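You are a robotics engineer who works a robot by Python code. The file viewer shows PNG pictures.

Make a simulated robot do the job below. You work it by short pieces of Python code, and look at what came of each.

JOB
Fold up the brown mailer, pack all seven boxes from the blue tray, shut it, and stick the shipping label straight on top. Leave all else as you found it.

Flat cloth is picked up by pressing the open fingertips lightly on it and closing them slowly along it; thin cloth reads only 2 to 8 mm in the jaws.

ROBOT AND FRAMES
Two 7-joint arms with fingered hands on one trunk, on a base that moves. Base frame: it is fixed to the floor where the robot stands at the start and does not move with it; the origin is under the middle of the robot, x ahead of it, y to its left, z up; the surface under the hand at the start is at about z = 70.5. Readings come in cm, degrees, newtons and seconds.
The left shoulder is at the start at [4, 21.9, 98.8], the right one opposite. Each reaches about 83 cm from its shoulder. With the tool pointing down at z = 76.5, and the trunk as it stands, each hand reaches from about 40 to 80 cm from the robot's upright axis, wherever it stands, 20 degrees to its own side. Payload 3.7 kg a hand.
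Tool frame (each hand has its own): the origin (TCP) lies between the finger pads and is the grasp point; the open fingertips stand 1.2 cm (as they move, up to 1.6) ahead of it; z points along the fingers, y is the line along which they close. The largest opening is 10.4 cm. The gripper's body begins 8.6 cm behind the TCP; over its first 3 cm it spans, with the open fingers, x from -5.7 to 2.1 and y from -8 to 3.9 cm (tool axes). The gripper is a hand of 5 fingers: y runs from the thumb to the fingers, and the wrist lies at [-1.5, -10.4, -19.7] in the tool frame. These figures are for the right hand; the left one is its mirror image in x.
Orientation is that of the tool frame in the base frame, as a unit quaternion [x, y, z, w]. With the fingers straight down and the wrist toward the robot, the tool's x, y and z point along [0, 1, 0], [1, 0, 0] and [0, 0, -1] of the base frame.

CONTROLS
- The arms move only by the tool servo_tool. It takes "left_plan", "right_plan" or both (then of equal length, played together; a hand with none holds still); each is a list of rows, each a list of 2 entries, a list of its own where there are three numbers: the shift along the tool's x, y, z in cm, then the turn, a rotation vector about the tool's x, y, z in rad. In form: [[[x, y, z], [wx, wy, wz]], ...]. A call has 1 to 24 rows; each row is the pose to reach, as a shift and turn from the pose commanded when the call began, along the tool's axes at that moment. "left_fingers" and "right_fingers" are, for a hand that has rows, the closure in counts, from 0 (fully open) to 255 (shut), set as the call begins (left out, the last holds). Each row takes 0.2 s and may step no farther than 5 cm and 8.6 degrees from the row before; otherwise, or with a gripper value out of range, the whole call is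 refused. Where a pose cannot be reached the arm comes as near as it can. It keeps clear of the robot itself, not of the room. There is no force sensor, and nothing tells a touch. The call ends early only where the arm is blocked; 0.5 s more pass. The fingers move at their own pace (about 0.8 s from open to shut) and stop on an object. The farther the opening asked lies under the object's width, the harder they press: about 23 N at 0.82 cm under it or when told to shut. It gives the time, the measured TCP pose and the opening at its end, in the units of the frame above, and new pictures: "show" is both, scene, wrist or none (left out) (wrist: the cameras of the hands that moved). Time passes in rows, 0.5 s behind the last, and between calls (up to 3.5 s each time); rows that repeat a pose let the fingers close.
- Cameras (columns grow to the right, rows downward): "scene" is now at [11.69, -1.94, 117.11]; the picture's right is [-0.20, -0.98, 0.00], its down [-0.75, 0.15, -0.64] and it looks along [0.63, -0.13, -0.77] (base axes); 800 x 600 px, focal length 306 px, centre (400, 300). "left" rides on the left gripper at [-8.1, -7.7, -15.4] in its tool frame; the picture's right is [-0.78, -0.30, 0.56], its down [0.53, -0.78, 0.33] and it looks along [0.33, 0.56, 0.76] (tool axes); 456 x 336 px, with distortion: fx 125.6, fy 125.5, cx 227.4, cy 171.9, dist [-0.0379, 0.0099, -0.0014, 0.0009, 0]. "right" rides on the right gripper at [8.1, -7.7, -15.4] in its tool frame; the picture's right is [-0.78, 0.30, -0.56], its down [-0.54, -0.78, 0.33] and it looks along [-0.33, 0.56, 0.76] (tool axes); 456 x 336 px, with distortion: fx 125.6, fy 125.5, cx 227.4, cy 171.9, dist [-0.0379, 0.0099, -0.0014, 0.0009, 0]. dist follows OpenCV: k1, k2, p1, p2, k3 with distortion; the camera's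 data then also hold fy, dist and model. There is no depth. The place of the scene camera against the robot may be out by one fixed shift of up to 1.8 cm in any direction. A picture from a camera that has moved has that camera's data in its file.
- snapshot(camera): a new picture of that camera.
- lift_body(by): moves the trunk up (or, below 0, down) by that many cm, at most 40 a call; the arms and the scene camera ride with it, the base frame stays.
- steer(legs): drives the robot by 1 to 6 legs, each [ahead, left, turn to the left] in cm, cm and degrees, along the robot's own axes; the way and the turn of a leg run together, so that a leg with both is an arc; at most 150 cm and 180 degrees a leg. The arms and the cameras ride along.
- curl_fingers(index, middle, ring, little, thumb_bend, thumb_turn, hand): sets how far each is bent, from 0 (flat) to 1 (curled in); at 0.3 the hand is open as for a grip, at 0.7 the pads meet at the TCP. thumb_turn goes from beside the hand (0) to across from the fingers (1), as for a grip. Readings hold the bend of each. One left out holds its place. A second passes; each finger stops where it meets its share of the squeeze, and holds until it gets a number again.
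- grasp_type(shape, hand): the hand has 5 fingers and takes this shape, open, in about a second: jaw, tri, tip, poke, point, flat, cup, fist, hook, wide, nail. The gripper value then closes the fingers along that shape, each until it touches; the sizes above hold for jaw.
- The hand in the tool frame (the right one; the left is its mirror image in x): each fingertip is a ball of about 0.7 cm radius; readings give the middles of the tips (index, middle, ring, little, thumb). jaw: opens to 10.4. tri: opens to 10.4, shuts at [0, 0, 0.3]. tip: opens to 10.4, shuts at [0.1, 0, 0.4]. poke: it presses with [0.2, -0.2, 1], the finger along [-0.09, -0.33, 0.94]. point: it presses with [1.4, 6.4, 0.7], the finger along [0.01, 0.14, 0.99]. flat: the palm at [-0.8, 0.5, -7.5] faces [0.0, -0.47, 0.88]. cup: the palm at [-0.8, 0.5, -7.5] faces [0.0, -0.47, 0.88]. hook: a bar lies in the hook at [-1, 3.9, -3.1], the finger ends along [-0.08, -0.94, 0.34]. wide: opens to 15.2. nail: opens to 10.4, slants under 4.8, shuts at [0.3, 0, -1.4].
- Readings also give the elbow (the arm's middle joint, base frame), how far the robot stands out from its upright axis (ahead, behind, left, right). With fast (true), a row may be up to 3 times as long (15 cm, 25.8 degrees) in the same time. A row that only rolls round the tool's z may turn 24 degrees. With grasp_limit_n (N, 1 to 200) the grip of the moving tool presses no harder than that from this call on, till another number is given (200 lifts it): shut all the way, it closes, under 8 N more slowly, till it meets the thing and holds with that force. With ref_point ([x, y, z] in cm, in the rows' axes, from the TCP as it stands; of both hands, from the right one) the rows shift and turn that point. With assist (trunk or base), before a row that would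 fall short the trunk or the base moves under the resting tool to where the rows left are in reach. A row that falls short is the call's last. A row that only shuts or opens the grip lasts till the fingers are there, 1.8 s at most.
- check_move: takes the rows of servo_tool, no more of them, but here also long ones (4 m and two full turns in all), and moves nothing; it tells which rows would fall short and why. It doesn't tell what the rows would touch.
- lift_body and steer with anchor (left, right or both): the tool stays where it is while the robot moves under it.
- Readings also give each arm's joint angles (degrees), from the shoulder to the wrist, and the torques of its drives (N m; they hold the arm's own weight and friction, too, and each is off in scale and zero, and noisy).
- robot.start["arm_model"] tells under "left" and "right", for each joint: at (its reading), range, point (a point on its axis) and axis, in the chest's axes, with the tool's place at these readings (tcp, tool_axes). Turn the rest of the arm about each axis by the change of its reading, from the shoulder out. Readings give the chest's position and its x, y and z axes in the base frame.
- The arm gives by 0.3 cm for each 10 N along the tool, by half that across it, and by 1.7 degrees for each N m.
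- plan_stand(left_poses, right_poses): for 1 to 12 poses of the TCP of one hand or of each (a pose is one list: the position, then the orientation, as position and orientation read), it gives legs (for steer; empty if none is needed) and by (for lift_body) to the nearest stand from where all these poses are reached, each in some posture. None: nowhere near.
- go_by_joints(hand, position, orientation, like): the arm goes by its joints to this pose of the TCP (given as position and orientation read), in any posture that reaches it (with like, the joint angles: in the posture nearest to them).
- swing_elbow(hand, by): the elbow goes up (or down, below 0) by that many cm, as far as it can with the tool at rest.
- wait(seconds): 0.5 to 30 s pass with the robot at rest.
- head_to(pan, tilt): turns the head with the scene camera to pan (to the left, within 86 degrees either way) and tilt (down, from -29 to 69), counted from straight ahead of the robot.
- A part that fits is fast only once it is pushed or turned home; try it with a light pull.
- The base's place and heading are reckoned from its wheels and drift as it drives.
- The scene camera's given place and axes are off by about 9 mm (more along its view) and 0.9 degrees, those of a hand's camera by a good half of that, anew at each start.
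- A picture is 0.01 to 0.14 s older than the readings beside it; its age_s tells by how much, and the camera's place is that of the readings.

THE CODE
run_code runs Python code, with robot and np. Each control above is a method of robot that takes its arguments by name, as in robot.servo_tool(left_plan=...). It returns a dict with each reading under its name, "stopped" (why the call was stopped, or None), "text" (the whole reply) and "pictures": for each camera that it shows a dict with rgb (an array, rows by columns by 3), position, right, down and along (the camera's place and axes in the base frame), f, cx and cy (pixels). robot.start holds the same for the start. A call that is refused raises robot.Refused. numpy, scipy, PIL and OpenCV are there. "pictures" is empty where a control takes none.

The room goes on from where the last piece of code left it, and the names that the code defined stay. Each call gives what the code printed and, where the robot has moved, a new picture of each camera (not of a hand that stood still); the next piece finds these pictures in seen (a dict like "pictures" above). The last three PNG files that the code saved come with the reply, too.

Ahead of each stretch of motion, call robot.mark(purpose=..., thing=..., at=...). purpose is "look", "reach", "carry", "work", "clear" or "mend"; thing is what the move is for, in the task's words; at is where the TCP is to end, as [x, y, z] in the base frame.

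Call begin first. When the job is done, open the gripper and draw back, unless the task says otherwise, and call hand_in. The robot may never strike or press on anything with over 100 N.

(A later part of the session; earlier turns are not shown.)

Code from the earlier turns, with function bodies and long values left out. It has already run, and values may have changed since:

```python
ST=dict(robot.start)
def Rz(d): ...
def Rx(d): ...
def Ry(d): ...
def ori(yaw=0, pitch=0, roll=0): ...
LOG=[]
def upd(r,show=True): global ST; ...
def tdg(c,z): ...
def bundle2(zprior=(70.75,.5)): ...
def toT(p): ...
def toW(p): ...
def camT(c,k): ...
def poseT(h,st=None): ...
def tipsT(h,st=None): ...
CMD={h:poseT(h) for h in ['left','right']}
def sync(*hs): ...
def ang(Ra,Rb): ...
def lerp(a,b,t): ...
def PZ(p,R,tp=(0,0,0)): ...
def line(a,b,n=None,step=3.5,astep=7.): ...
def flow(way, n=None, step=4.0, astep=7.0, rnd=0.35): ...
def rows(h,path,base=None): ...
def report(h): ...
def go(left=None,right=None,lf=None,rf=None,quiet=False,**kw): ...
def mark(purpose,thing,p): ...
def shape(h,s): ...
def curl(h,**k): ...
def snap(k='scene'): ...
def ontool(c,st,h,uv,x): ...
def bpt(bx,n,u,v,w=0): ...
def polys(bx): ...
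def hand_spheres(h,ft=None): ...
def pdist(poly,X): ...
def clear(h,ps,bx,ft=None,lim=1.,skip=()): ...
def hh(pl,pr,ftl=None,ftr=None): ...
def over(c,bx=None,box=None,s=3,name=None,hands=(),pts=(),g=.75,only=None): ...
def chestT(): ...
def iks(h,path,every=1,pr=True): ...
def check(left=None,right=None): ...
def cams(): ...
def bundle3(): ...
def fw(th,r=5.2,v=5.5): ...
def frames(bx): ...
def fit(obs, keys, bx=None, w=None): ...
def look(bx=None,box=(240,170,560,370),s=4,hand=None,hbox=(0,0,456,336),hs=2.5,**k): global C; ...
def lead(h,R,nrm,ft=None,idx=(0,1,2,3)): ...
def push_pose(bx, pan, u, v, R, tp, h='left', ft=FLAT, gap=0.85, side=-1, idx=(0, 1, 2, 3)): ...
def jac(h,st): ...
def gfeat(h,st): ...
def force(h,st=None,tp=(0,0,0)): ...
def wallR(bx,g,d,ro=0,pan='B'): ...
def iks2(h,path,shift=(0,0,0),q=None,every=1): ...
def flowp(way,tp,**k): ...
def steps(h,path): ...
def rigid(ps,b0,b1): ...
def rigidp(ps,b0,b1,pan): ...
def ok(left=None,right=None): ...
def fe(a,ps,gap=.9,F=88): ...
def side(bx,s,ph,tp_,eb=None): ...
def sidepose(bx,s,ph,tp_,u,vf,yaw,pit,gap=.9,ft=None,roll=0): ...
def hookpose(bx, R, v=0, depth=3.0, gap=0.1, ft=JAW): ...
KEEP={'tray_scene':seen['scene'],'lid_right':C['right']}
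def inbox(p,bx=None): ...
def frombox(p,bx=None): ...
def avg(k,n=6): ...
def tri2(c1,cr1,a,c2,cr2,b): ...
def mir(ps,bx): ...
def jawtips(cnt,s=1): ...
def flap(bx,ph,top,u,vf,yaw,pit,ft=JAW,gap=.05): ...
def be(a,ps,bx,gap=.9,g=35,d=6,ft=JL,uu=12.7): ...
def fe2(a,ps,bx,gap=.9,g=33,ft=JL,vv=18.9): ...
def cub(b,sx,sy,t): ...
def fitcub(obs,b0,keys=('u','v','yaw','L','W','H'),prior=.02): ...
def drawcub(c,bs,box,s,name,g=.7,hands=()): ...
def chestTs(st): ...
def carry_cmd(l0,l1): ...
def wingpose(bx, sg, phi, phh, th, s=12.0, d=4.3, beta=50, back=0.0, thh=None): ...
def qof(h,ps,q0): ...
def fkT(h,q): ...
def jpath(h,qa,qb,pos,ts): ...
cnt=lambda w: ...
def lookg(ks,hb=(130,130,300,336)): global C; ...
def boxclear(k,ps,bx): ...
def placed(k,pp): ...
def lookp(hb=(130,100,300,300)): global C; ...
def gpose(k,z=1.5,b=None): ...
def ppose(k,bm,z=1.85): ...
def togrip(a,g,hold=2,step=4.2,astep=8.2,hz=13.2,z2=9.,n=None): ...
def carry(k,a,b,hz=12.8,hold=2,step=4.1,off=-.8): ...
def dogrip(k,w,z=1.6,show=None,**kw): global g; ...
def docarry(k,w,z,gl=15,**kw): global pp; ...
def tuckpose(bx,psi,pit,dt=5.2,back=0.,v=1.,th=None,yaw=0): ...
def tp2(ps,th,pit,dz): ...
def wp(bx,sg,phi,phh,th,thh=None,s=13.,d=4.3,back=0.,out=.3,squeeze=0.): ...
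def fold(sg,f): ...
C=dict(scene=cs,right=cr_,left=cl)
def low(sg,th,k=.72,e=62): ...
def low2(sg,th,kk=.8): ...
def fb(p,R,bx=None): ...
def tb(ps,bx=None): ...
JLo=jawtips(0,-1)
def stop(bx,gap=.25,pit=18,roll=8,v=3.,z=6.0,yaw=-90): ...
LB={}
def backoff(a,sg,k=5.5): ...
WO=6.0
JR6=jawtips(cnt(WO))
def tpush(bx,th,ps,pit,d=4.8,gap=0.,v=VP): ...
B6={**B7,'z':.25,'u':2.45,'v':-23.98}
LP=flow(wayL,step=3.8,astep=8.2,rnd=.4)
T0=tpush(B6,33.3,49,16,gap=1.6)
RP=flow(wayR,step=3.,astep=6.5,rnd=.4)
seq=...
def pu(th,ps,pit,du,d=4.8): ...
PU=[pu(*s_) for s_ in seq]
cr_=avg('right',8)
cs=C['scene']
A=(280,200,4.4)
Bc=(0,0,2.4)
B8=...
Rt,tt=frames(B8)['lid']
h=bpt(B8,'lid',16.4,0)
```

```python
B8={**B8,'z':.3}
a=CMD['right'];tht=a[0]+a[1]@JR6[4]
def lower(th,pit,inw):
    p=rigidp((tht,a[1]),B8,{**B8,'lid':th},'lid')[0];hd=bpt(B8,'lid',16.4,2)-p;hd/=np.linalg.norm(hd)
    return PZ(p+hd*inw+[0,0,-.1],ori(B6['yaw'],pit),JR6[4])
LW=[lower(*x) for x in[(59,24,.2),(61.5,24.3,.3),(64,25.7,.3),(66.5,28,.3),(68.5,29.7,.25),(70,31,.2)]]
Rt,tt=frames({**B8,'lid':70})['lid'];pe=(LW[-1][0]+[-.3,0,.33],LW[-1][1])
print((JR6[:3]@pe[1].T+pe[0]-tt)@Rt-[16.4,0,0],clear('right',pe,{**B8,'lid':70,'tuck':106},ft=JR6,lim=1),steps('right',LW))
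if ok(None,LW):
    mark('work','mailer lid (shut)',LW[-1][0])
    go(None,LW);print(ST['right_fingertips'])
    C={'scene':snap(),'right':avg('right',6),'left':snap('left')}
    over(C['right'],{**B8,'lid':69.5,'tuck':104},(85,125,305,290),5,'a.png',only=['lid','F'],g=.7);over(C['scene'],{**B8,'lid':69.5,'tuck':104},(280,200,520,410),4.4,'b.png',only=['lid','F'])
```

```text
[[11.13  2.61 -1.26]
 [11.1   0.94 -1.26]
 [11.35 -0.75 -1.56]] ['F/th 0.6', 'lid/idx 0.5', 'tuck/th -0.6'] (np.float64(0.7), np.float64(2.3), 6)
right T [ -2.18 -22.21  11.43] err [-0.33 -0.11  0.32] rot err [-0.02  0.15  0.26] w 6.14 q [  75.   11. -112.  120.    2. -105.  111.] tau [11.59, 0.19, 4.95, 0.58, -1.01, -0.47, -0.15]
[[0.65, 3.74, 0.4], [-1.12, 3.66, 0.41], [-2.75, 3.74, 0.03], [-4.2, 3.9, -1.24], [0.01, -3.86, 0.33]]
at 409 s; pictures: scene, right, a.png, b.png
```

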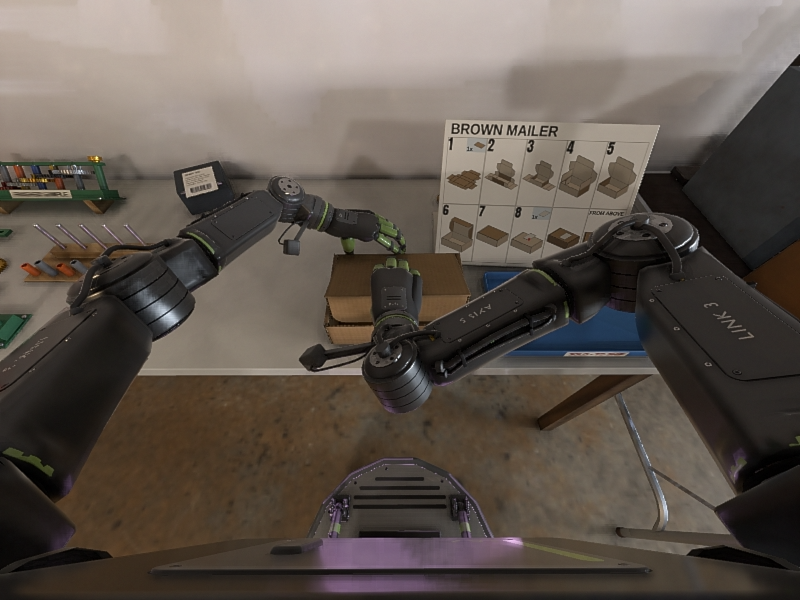

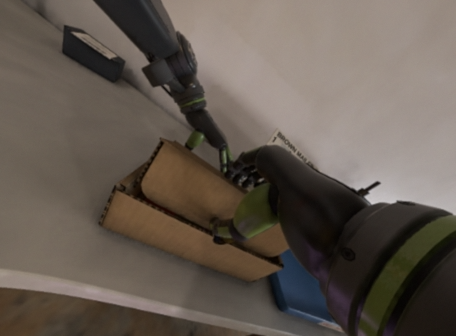

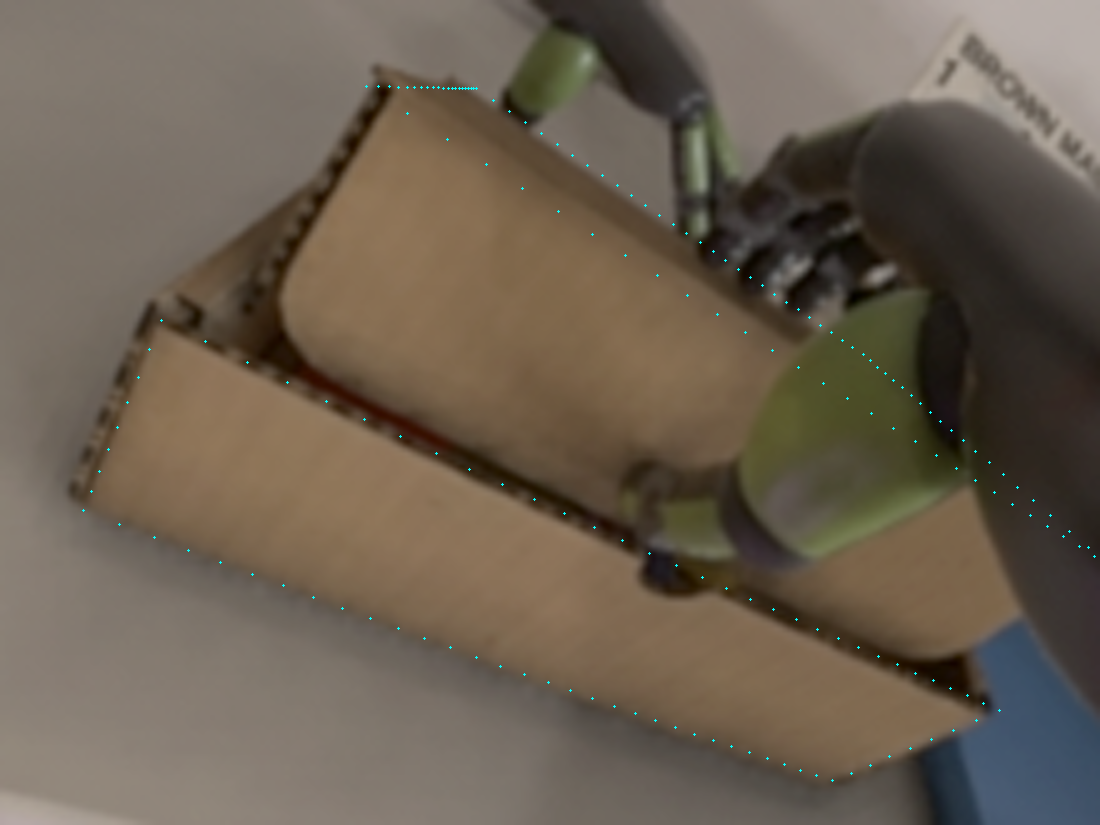

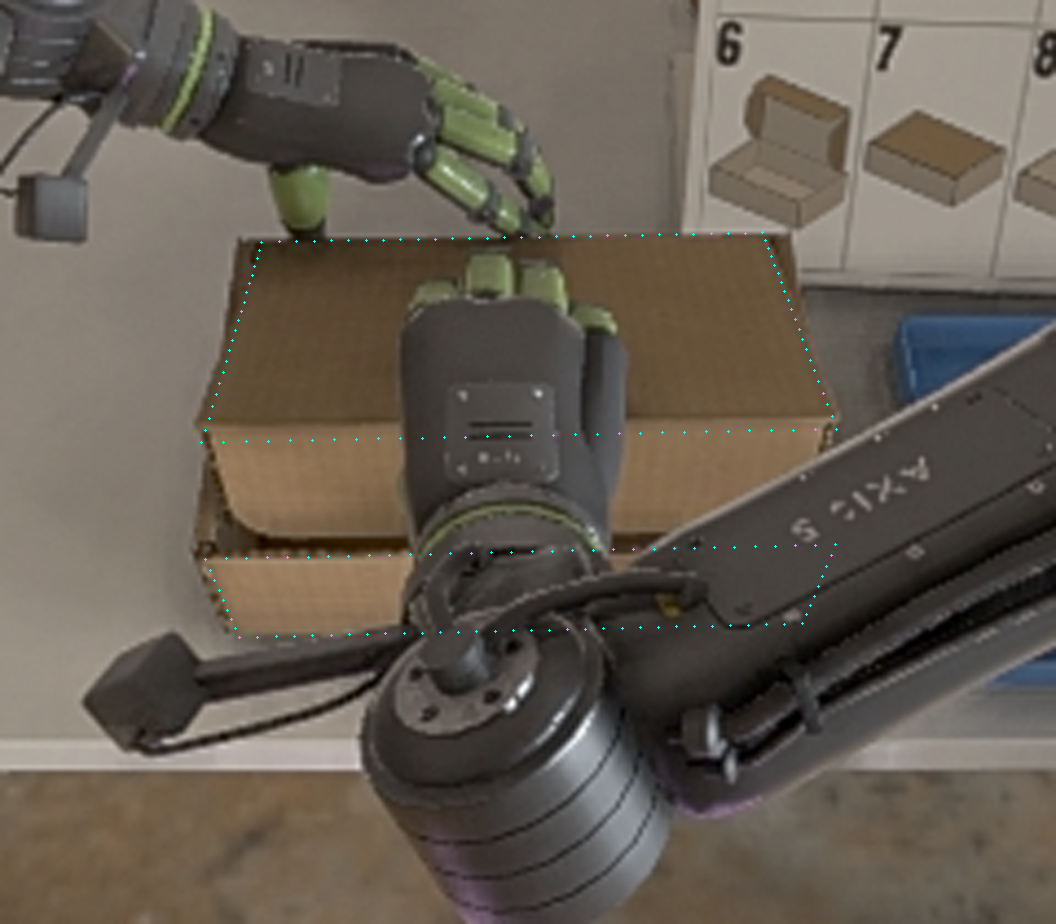

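```python
B9=fit([(C['scene'],(280,200,4.4),[('lid',33.2,12.1,199,426),('lid',33.2,-12.1,837,416),('F',-8.6,12.9,232,635),('lid',16.4,12.1,258,240),('lid',16.4,-12.1,768,233),('tuck',40.3,10.3,255,536)]),
(C['right'],(85,125,5),[('lid',33.2,12.1,376,69),('F',-8.6,12.9,80,500),('F',-16.35,12.9,155,315),('F',-8.6,-12.9,835,785),('F',-16.35,-12.9,992,712),('tuck',40.3,-10.3,935,657)])],['u','v','yaw','lid','z','tuck'],{**B8,'lid':68,'tuck':106})
Rt,tt=frames(B9)['lid'];print('fingers',(tipsT('right')[:3]-tt)@Rt-[16.4,0,0],'thumb',inbox(tipsT('right')[4],B9),'edge',inbox(bpt(B9,'tuck',40.3,0),B9))
tpf=JR6[:2].mean(0)*[0,1,1]
def press(th,pit,dz,s=11.3): 
    p,R=PZ(bpt({**B9,'lid':th},'lid',16.4+s,1.9,-.85),ori(B6['yaw'],pit),tpf);return (p+[0,0,-dz],R)
sq=[(69,29,.3),(71,25.5,.35),(73.5,21.5,.4),(77,16,.4),(81,10,.4),(85,4.5,.4),(88.5,0,.4),(90.5,-2,.45),(91.5,-3,.5)]
PR=[press(*x) for x in sq];PR=[(p+Rz(1.3)@[du,0,0],R) for (p,R),du in zip(PR,[.3,.3,.25,.1,0,0,0,0,0])]
for x,p in zip(sq,PR): print(x,inbox(p[0],B9).round(1),'thumb',inbox(p[0]+p[1]@JR6[4],B9).round(1)+[0,0,.35],hh(CMD['left'],p,JLo,JR6)[0])
print(inbox(CMD['right'][0],B9),steps('right',PR),ok(None,PR))
```

```text
{'u': 2.74, 'v': -23.91, 'yaw': 0.79, 'lid': 67.58, 'z': 0.3, 'tuck': 106.55} rms 1.19 max 3.7
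fingers [[11.14  2.49 -0.79]
 [11.15  0.72 -0.73]
 [11.37 -0.91 -1.04]] thumb [-8.04  1.71  8.87] edge [-7.71 -0.    7.02]
(69, 29, 0.3) [-4.8  1.8 10.8] thumb [-8.    1.8   9.15] 8.8
(71, 25.5, 0.35) [-5.1  1.8 10.6] thumb [-8.4   1.8   9.15] 9.0
(73.5, 21.5, 0.4) [-5.4  1.8 10.3] thumb [-8.8   1.8   9.05] 9.2
(77, 16, 0.4) [-5.8  1.8 10. ] thumb [-9.4   1.8   9.15] 9.4
(81, 10, 0.4) [-6.2  1.8  9.7] thumb [-9.9   1.8   9.15] 9.2
(85, 4.5, 0.4) [-6.3  1.8  9.2] thumb [-10.1    1.8    9.05] 8.9
(88.5, 0, 0.4) [-6.4  1.8  8.8] thumb [-10.2    1.8    8.95] 8.6
(90.5, -2, 0.45) [-6.4  1.8  8.5] thumb [-10.2    1.8    8.75] 8.4
(91.5, -3, 0.5) [-6.4  1.8  8.3] thumb [-10.2    1.8    8.65] 8.3
[-4.56  1.87 10.81] (np.float64(0.55), np.float64(6.0), 9) True
at 411 s; pictures: scene
```

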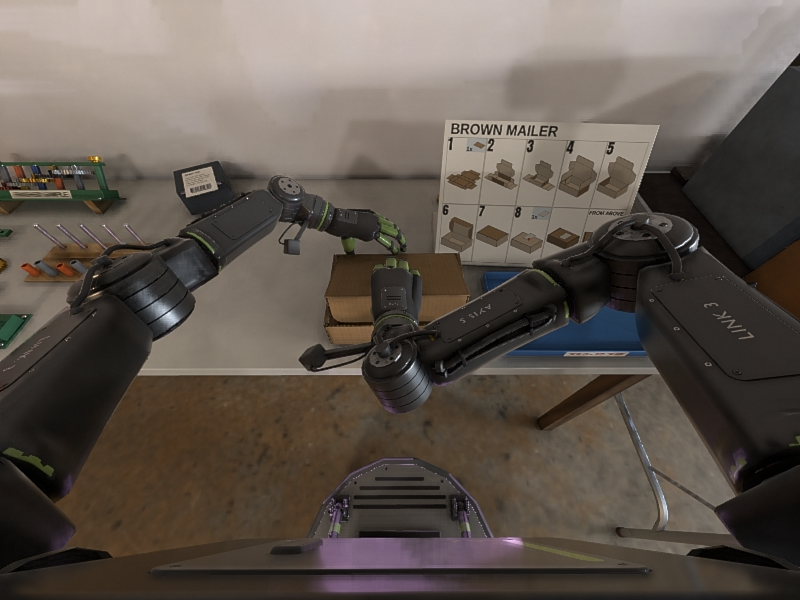

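```python
mark('work','mailer lid (press shut)',PR[-1][0])
go(None,PR);print(ST['right_fingertips'],inbox(tipsT('right'),B9).round(2))
C={'scene':snap(),'right':avg('right',6),'left':avg('left',4)}
BC={**B9,'lid':90,'tuck':90}
over(C['right'],BC,(65,105,305,290),4.5,'a.png',only=['lid','F'],g=.7);over(C['scene'],BC,(280,200,520,410),4.4,'b.png',only=['lid','F']);over(C['left'],None,(156,0,456,336),3,'c.png',g=.7)
```

```text
right T [ -3.8  -22.22   8.96] err [-0.08 -0.06  0.32] rot err [ 0.3  -0.33 -0.08] w 6.11 q [ 76.  16. -95. 113.  40. -91.  97.] tau [10.8, -0.17, 4.73, 1.47, -0.09, 0.0, -0.22]
[[0.61, 3.88, 0.43], [-1.12, 3.66, 0.41], [-2.75, 3.74, 0.03], [-4.16, 3.99, -1.24], [0.04, -3.7, 0.33]] [[ -2.67   2.45   8.05]
 [ -2.86   0.72   8.07]
 [ -2.74  -0.91   8.44]
 [ -2.41  -2.32   9.69]
 [-10.22   1.77   8.5 ]]
at 414 s; pictures: scene, right, left, a.png, b.png, c.png
```

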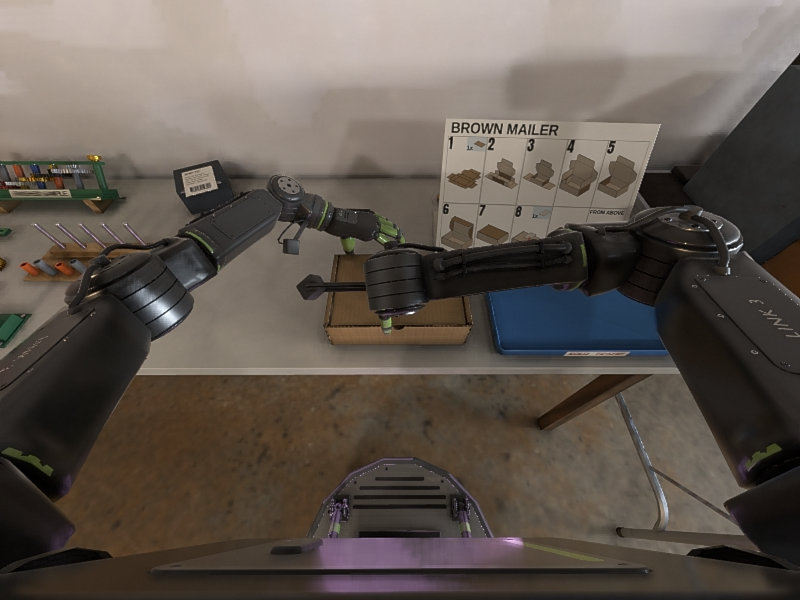

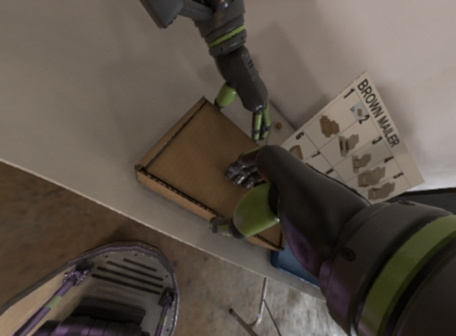

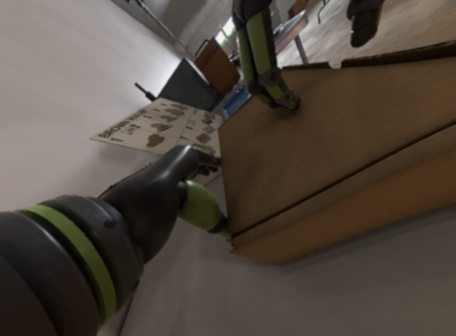

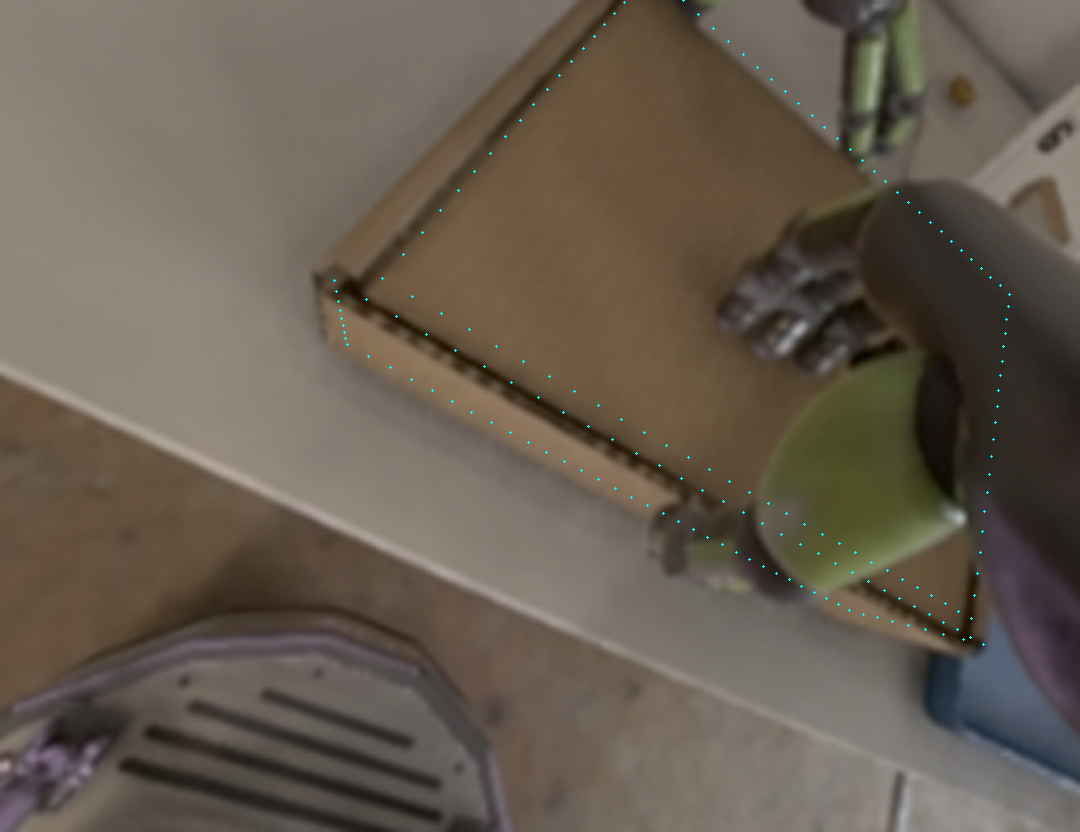

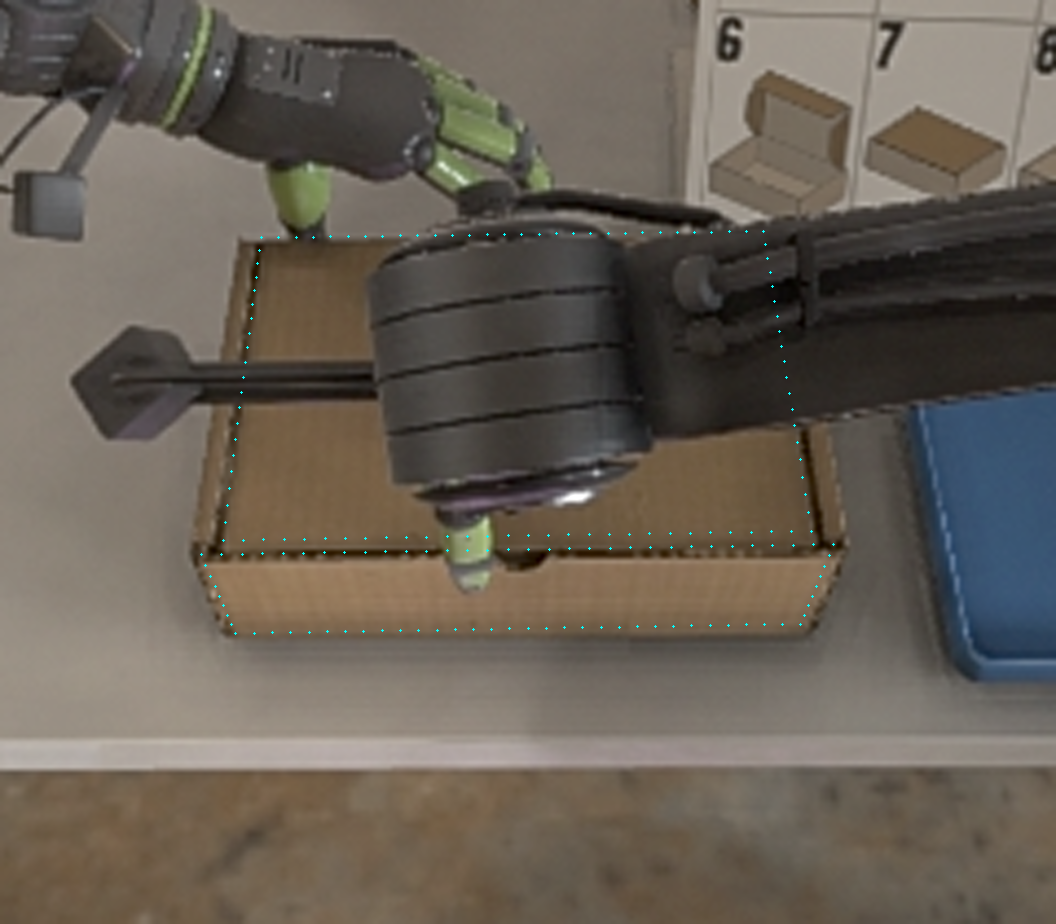

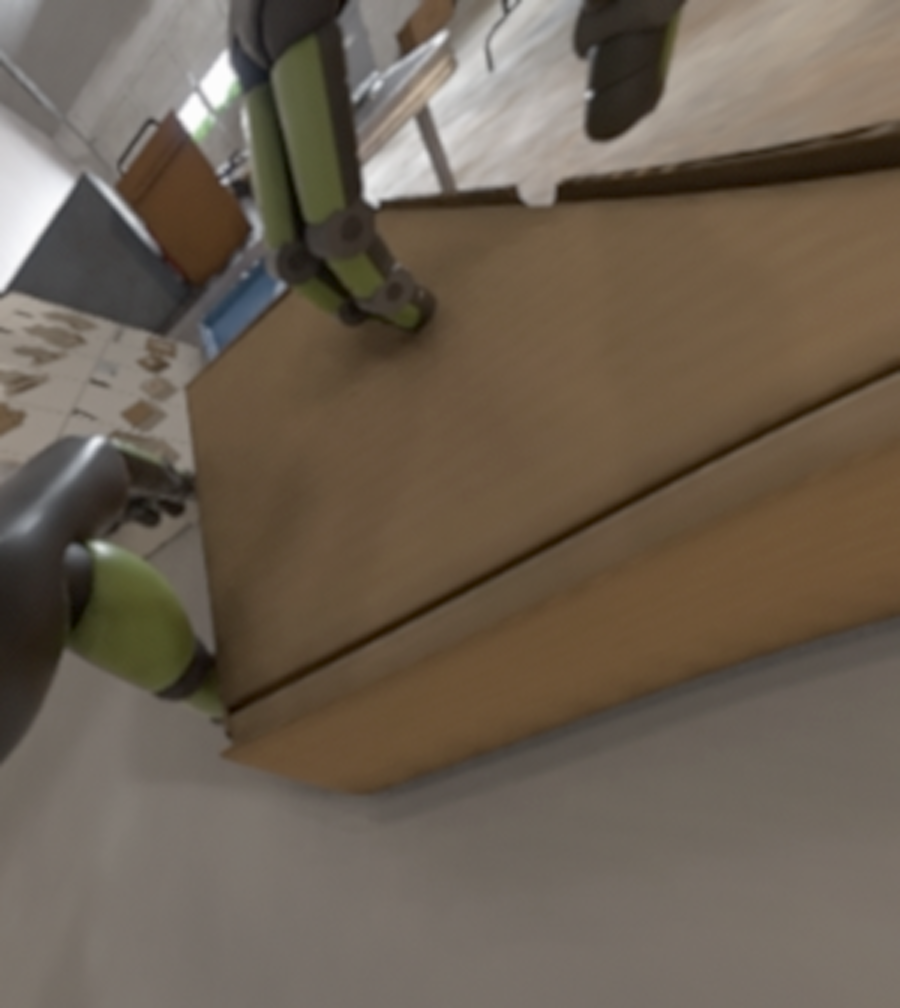

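```python
def palmup(yaw,down):
    z=Rz(yaw)@[np.cos(np.radians(down)),0,-np.sin(np.radians(down))];y=Rz(yaw)@[-np.sin(np.radians(down)),0,-np.cos(np.radians(down))]
    return np.stack([np.cross(y,z),y,z],1)
D=np.array([5,19.5,0]);lf_=(LB['lab_fl']+LB['lab_fr'])/2;ld=Rz(28.5)@[1,0,0]
PK=(lf_+ld*.8,palmup(28.5,10));PP=(lf_-ld*8+[0,0,2.5],palmup(28.5,14));PP0=(PP[0]-D,PP[1])
aL=CMD['left'];print(ang(aL[1],PP0[1]),PP0[0])
wayL=[aL,(aL[0]+[1.5,2,4],aL[1]),(np.array([19,-6,13.]),lerp(aL,PP0,.6)[1]),PP0]
LP=flow(wayL,step=3.,astep=7.5,rnd=.4)
o=iks('left',LP,every=2)
print(ok(LP))
for p in LP: print(p[0].round(1),clear('left',p,BC,ft=jawtips(cnt(3),-1),lim=2.5))
q=iks2('left',[PP,PK],shift=D,q=o[-1][0])
PLc=(frombox([-3.8,0,12.5],BC),palmup(0,28));mid=(np.array([15,5,22.]),palmup(15,20))
q=iks2('left',line(PK,mid,4)+line(mid,PLc,5),shift=D,q=q)
```

```text
107.34120079729217 [21.94  3.14  9.05]
0 e0.0 m37(j2) [ 58.  14. -42.  41.  97. -75. -86.] elbow [-14.   4.  24.]
2 e0.0 m36(j6) [ 65.  15. -46.  41.  93. -79. -87.] elbow [-13.   4.  27.]
4 e0.0 m36(j6) [ 70.  17. -56.  44.  90. -79. -90.] elbow [-12.   5.  29.]
6 e0.0 m36(j6) [ 74.  20. -65.  49.  87. -79. -91.] elbow [-12.   6.  32.]
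8 e0.0 m37(j6) [ 77.  22. -73.  55.  81. -78. -93.] elbow [-12.   7.  33.]
10 e0.0 m39(j6) [ 79.  24. -80.  60.  73. -76. -94.] elbow [-12.   8.  34.]
12 e0.0 m42(j6) [ 79.  26. -85.  66.  63. -73. -95.] elbow [-13.  10.  33.]
14 e0.0 m44(j6) [ 75.  28. -86.  70.  48. -71. -97.] elbow [-14.  11.  31.]
16 e0.0 m46(j6) [ 71.  30. -85.  71.  37. -69. -99.] elbow [-15.  11.  30.]
True
[ 13.8 -18.7   6.4] ['B/idx 0.9', 'lid/idx 0.9']
[ 14.7 -17.1   8.4] ['B/idx 2.0', 'lid/idx 2.0']
[ 15.3 -15.6   9.3] []
[ 15.9 -14.2   9.9] []
[ 16.4 -12.9  10.4] []
[ 16.9 -11.6  10.9] []
[ 17.4 -10.3  11.4] []
[17.9 -9.  11.8] []
[18.3 -7.7 12.1] []
[18.8 -6.3 12.2] []
[19.3 -4.9 12.1] []
[19.8 -3.4 11.8] []
[20.3 -1.9 11.2] []
[20.8 -0.4 10.6] []
[21.3  1.1  9.9] []
[21.7  2.4  9.3] []
[21.9  3.1  9. ] []
0 e0.0 m45(j6) [ 71.  30. -85.  71.  36. -70. -99.] elbow [-10.  31.  30.] wrist [13. 13. 24.]
1 e0.0 m31(j4) [  70.   16.  -82.   33.   37.  -50. -114.] elbow [-7. 24. 28.] wrist [20. 17. 20.]
0 e0.0 m48(j6) [  71.   26.  -83.   64.   36.  -67. -105.] elbow [-9. 29. 30.] wrist [15. 13. 25.]
1 e0.0 m38(j6) [ 76.  29. -86.  82.  41. -77. -99.] elbow [-9. 31. 32.] wrist [10.  8. 29.]
2 e0.0 m32(j6) [ 86.  28. -94.  94.  50. -83. -91.] elbow [-8. 30. 37.] wrist [ 6.  4. 34.]
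3 e0.0 m30(j6) [ 97.  23. -99. 102.  62. -85. -83.] elbow [-7. 28. 42.] wrist [ 1. -0. 39.]
4 e0.0 m30(j6) [  97.   15. -102.  103.   64.  -85.  -77.] elbow [-6. 23. 42.] wrist [-2. -5. 37.]
5 e0.0 m29(j2) [  96.    6. -102.  101.   65.  -86.  -73.] elbow [-5. 18. 42.] wrist [ -5. -10.  36.]
6 e0.0 m20(j2) [  94.   -3. -103.   97.   65.  -86.  -70.] elbow [-5. 13. 41.] wrist [ -8. -15.  34.]
7 e0.0 m10(j2) [  91.  -13. -102.   90.   65.  -86.  -70.] elbow [-6.  8. 39.] wrist [-11. -20.  33.]
8 e0.0 m1(j2) [  84.  -22. -100.   81.   61.  -89.  -74.] elbow [-8.  3. 35.] wrist [-14. -25.  31.]
at 417 s; pictures: scene
```

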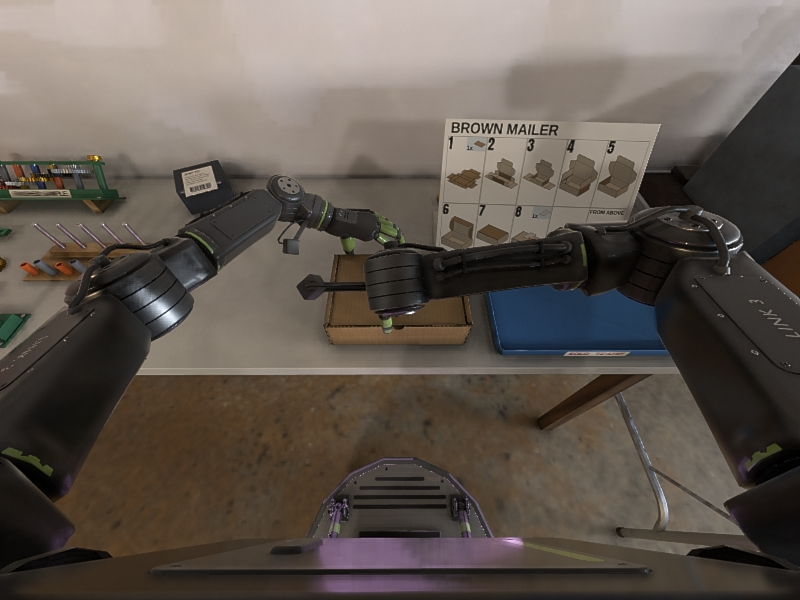

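```python
for D in[np.array([8,14,0]),np.array([9,12,0])]:
    print(D);q=iks2('left',[PP,PK],shift=D,q=o[-1][0])
    q=iks2('left',line(PK,mid,4)+line(mid,PLc,5),shift=D,q=q,every=4)
    RW=(frombox([5,-9,16],BC),ori(70,10));RP1=(frombox([4.5,-1,9],BC),ori(70,10))
    iks2('right',[RW,RP1,(frombox([-4,-1,9],BC),ori(0,10))],shift=D)
print(hh(PLc,RP1,jawtips(250,-1),jawtips(200)))
```

```text
[ 8 14  0]
0 e0.0 m47(j6) [ 69.  41. -85.  81.  36. -68. -99.] elbow [-10.  31.  30.] wrist [13. 13. 24.]
1 e0.0 m48(j4) [  68.   29.  -84.   50.   37.  -51. -111.] elbow [-7. 25. 29.] wrist [20. 17. 20.]
0 e0.0 m49(j6) [  70.   37.  -83.   75.   36.  -66. -105.] elbow [-9. 29. 30.] wrist [15. 13. 25.]
4 e0.0 m28(j4) [  98.   26. -103.  116.   62.  -86.  -75.] elbow [-4. 23. 43.] wrist [-2. -5. 37.]
8 e0.0 m8(j2) [  89.  -15. -104.   99.   64.  -88.  -62.] elbow [-4.  1. 38.] wrist [-14. -25.  31.]
0 e0.0 m41(j4) [ 52.  64. -51. 103. 106. -61. -44.] elbow [-21. -60.  31.] wrist [  5. -46.  34.]
1 e0.0 m38(j4) [ 46.  54. -55. 106.  90. -52. -34.] elbow [-19. -57.  26.] wrist [  4. -38.  27.]
2 e0.0 m1(j4) [ 23.  43. -53. 143.   2. -95.  64.] elbow [-23. -53.  17.] wrist [-15. -26.  27.]
[ 9 12  0]
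0 e0.0 m47(j6) [  68.   44.  -84.   83.   36.  -68. -100.] elbow [-10.  30.  30.] wrist [13. 13. 24.]
1 e0.0 m51(j4) [  67.   33.  -83.   53.   37.  -51. -111.] elbow [-7. 25. 29.] wrist [20. 17. 20.]
0 e0.0 m50(j6) [  69.   41.  -83.   78.   36.  -65. -105.] elbow [-9. 29. 30.] wrist [15. 13. 25.]
4 e0.0 m24(j4) [  98.   30. -102.  120.   61.  -87.  -75.] elbow [-4. 23. 43.] wrist [-2. -5. 37.]
8 e0.0 m10(j2) [  91.  -13. -105.  105.   65.  -88.  -59.] elbow [-2.  0. 39.] wrist [-14. -25.  31.]
0 e0.0 m37(j4) [ 54.  64. -54. 107. 104. -58. -39.] elbow [-20. -62.  31.] wrist [  5. -46.  34.]
1 e0.0 m35(j4) [ 48.  53. -59. 109.  87. -50. -29.] elbow [-17. -59.  26.] wrist [  4. -38.  27.]
2 e0.0 m0(j4) [  24.   39.  -57.  144.   -1. -100.   65.] elbow [-21. -53.  16.] wrist [-15. -26.  27.]
(np.float64(3.1), 'palm', 'cam')
at 417 s; pictures: none, as the robot has not moved
```

```python
D=np.array([7,14,0.]);PP0=(PP[0]-D,PP[1]);aL,aR=CMD['left'],CMD['right']
wayL=[aL,(aL[0]+[1.5,2,4],aL[1]),(np.array([17.5,-4,13.]),lerp(aL,PP0,.55)[1]),PP0]
LP=flow(wayL,step=3.,astep=7.5,rnd=.4)
RW=(frombox([5,-15,16],BC),ori(75,-8));RW0=(RW[0]-D,RW[1])
RP=flow([aR,(aR[0]+[0,-1,6],aR[1]),RW0],step=3,astep=6.5)
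print([c for c in[clear('left',p,BC,ft=jawtips(cnt(3.4),-1),lim=.7) for p in LP] if c],steps('left',LP),steps('right',RP),RW0[0])
if ok(LP,RP):
    mark('clear','brown mailer (shut)',RW0[0])
    go(LP,RP,lf=cnt(3.4))
    C={'scene':avg('scene',6),'right':avg('right',6),'left':avg('left',8)}
    over(C['scene'],BC,(310,235,490,360),6,'a.png',only=['lid','F']);over(C['right'],None,(120,60,330,230),5,'b.png',g=.7);over(C['left'],None,(100,60,400,300),3.5,'c.png',g=.7,pts=list(LB.values()))
```

```text
[] (np.float64(2.78), np.float64(7.24), 17) (np.float64(2.86), np.float64(6.4), 14) [  0.95 -52.84  16.3 ]
left T [19.99  8.58  9.06] err [ 0.05 -0.06  0.01] rot err [-0.22  0.45  0.15] w 3.43 q [  86.   38. -112.   78.   48.  -58.  -89.] tau [18.23, -0.17, 6.47, 0.59, -0.51, 0.04, -0.04]
right T [  0.89 -53.14  16.36] err [-0.06 -0.3   0.06] rot err [ 0.21  0.12 -0.12] w 6.07 q [ 84.  64. -85.  95. 109. -69. -48.] tau [10.84, 1.28, 6.85, 0.19, 0.51, 0.29, -0.21]
at 423 s; pictures: scene, right, left, a.png, b.png, c.png
```

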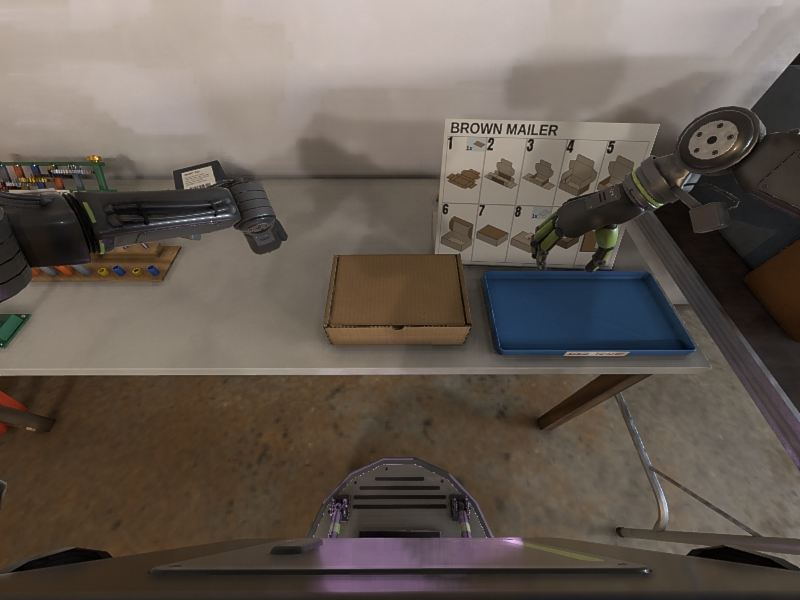

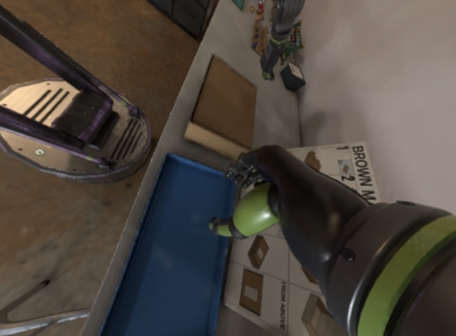

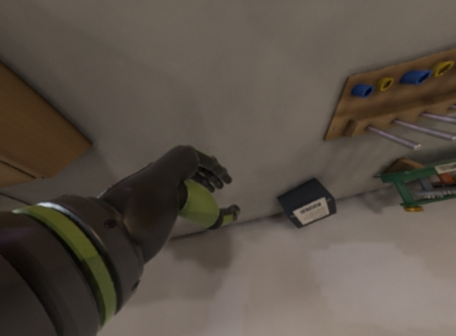

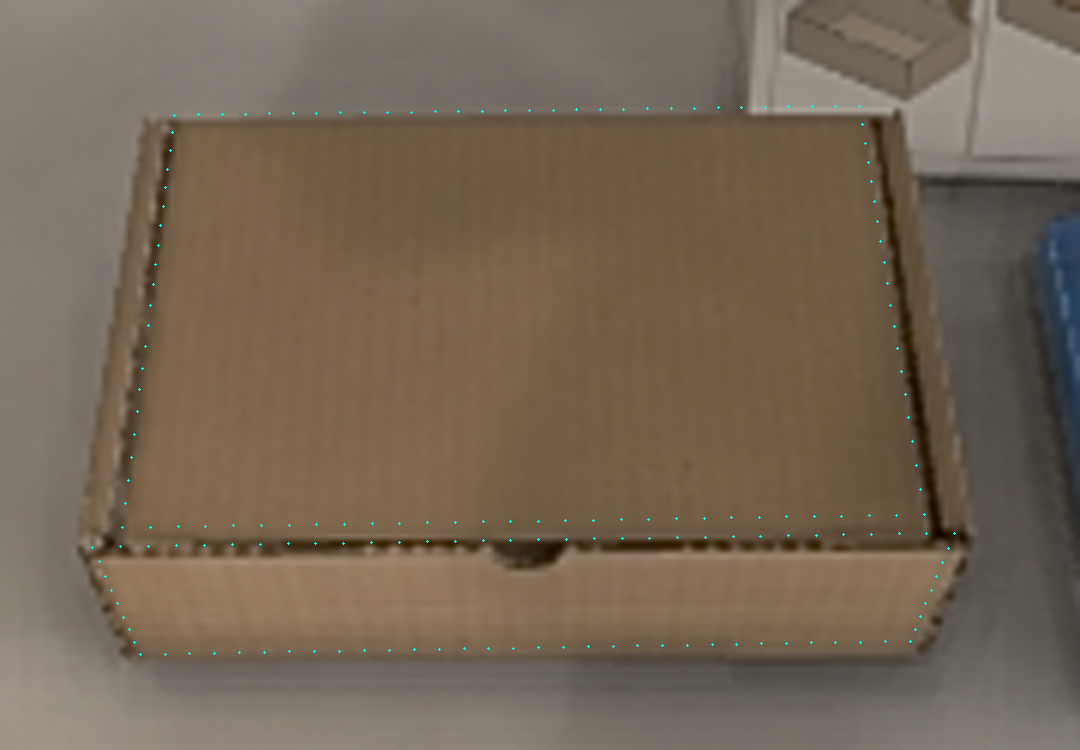

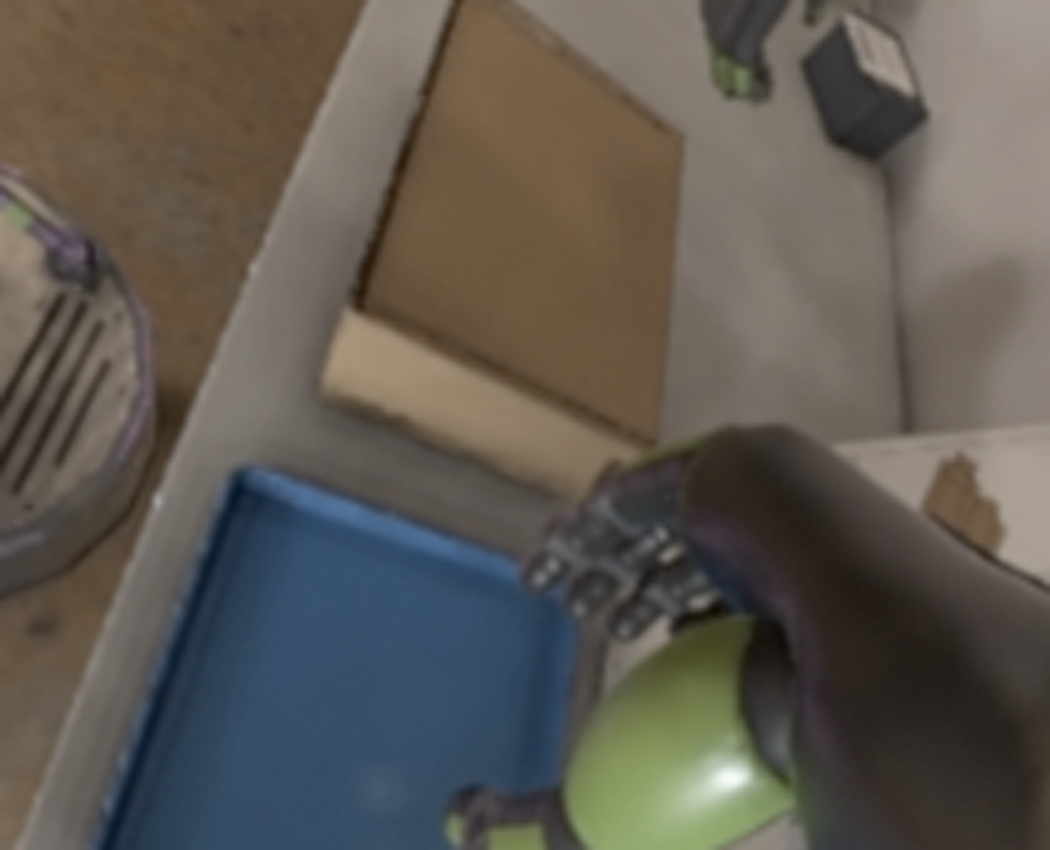

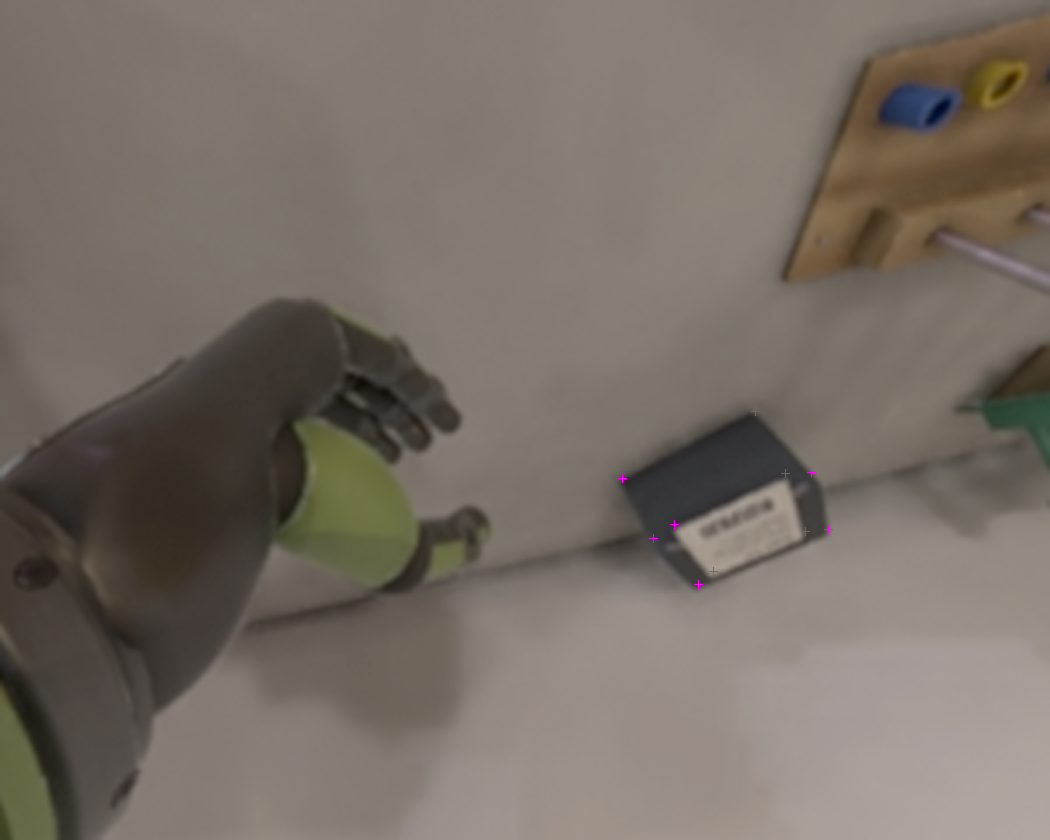

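```python
KEEP['lab_left1']=C['left'];KEEP['shut_scene']=C['scene'];KEEP['shut_right']=C['right']
BC=fit([(C['scene'],(310,235,6),[('lid',16.4,12.1,176,122),('lid',16.4,-12.1,874,117),('lid',33.2,12.1,127,537),('lid',33.2,-12.1,930,533),('F',-8.6,12.9,132,657),('F',-8.6,-12.9,920,653),('F',-16.35,12.9,96,558),('F',-16.35,-12.9,960,551)])],['u','v','yaw','lid'],{**BC,'z':.3})
mark('reach','shipping label',PP[0])
r=upd(robot.steer(legs=[[7,14,0]]));carry_cmd(LOG[-2],LOG[-1]);report('left');report('right');print(ST['robot x, y, heading'])
C={'scene':avg('scene',8),'right':avg('right',6),'left':avg('left',10)}
over(C['scene'],BC,(200,130,600,400),3,'a.png',only=['lid','F'],pts=list(LB.values()));over(C['left'],None,(170,130,330,280),7,'b.png',g=.7,pts=list(LB.values()),hands=['left'])
```

```text
{'u': 2.31, 'v': -24.13, 'yaw': 0.17, 'lid': 90.43} rms 0.57 max 1.7
left T [26.97 22.4   9.09] err [-0.1   0.16  0.07] rot err [0.08 0.03 0.17] w 3.43 q [  86.   38. -112.   79.   48.  -58.  -89.] tau [18.44, 0.09, 6.27, 0.72, -0.65, -0.02, 0.01]
right T [  7.68 -39.23  16.43] err [-0.22 -0.04  0.16] rot err [ 0.23  0.23 -0.08] w 6.07 q [ 84.  64. -85.  95. 109. -69. -48.] tau [11.66, 1.91, 6.87, 0.62, 0.51, 0.37, -0.19]
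[7.83, -30.15, 7.5]
at 425 s; pictures: scene, right, left, a.png, b.png
```

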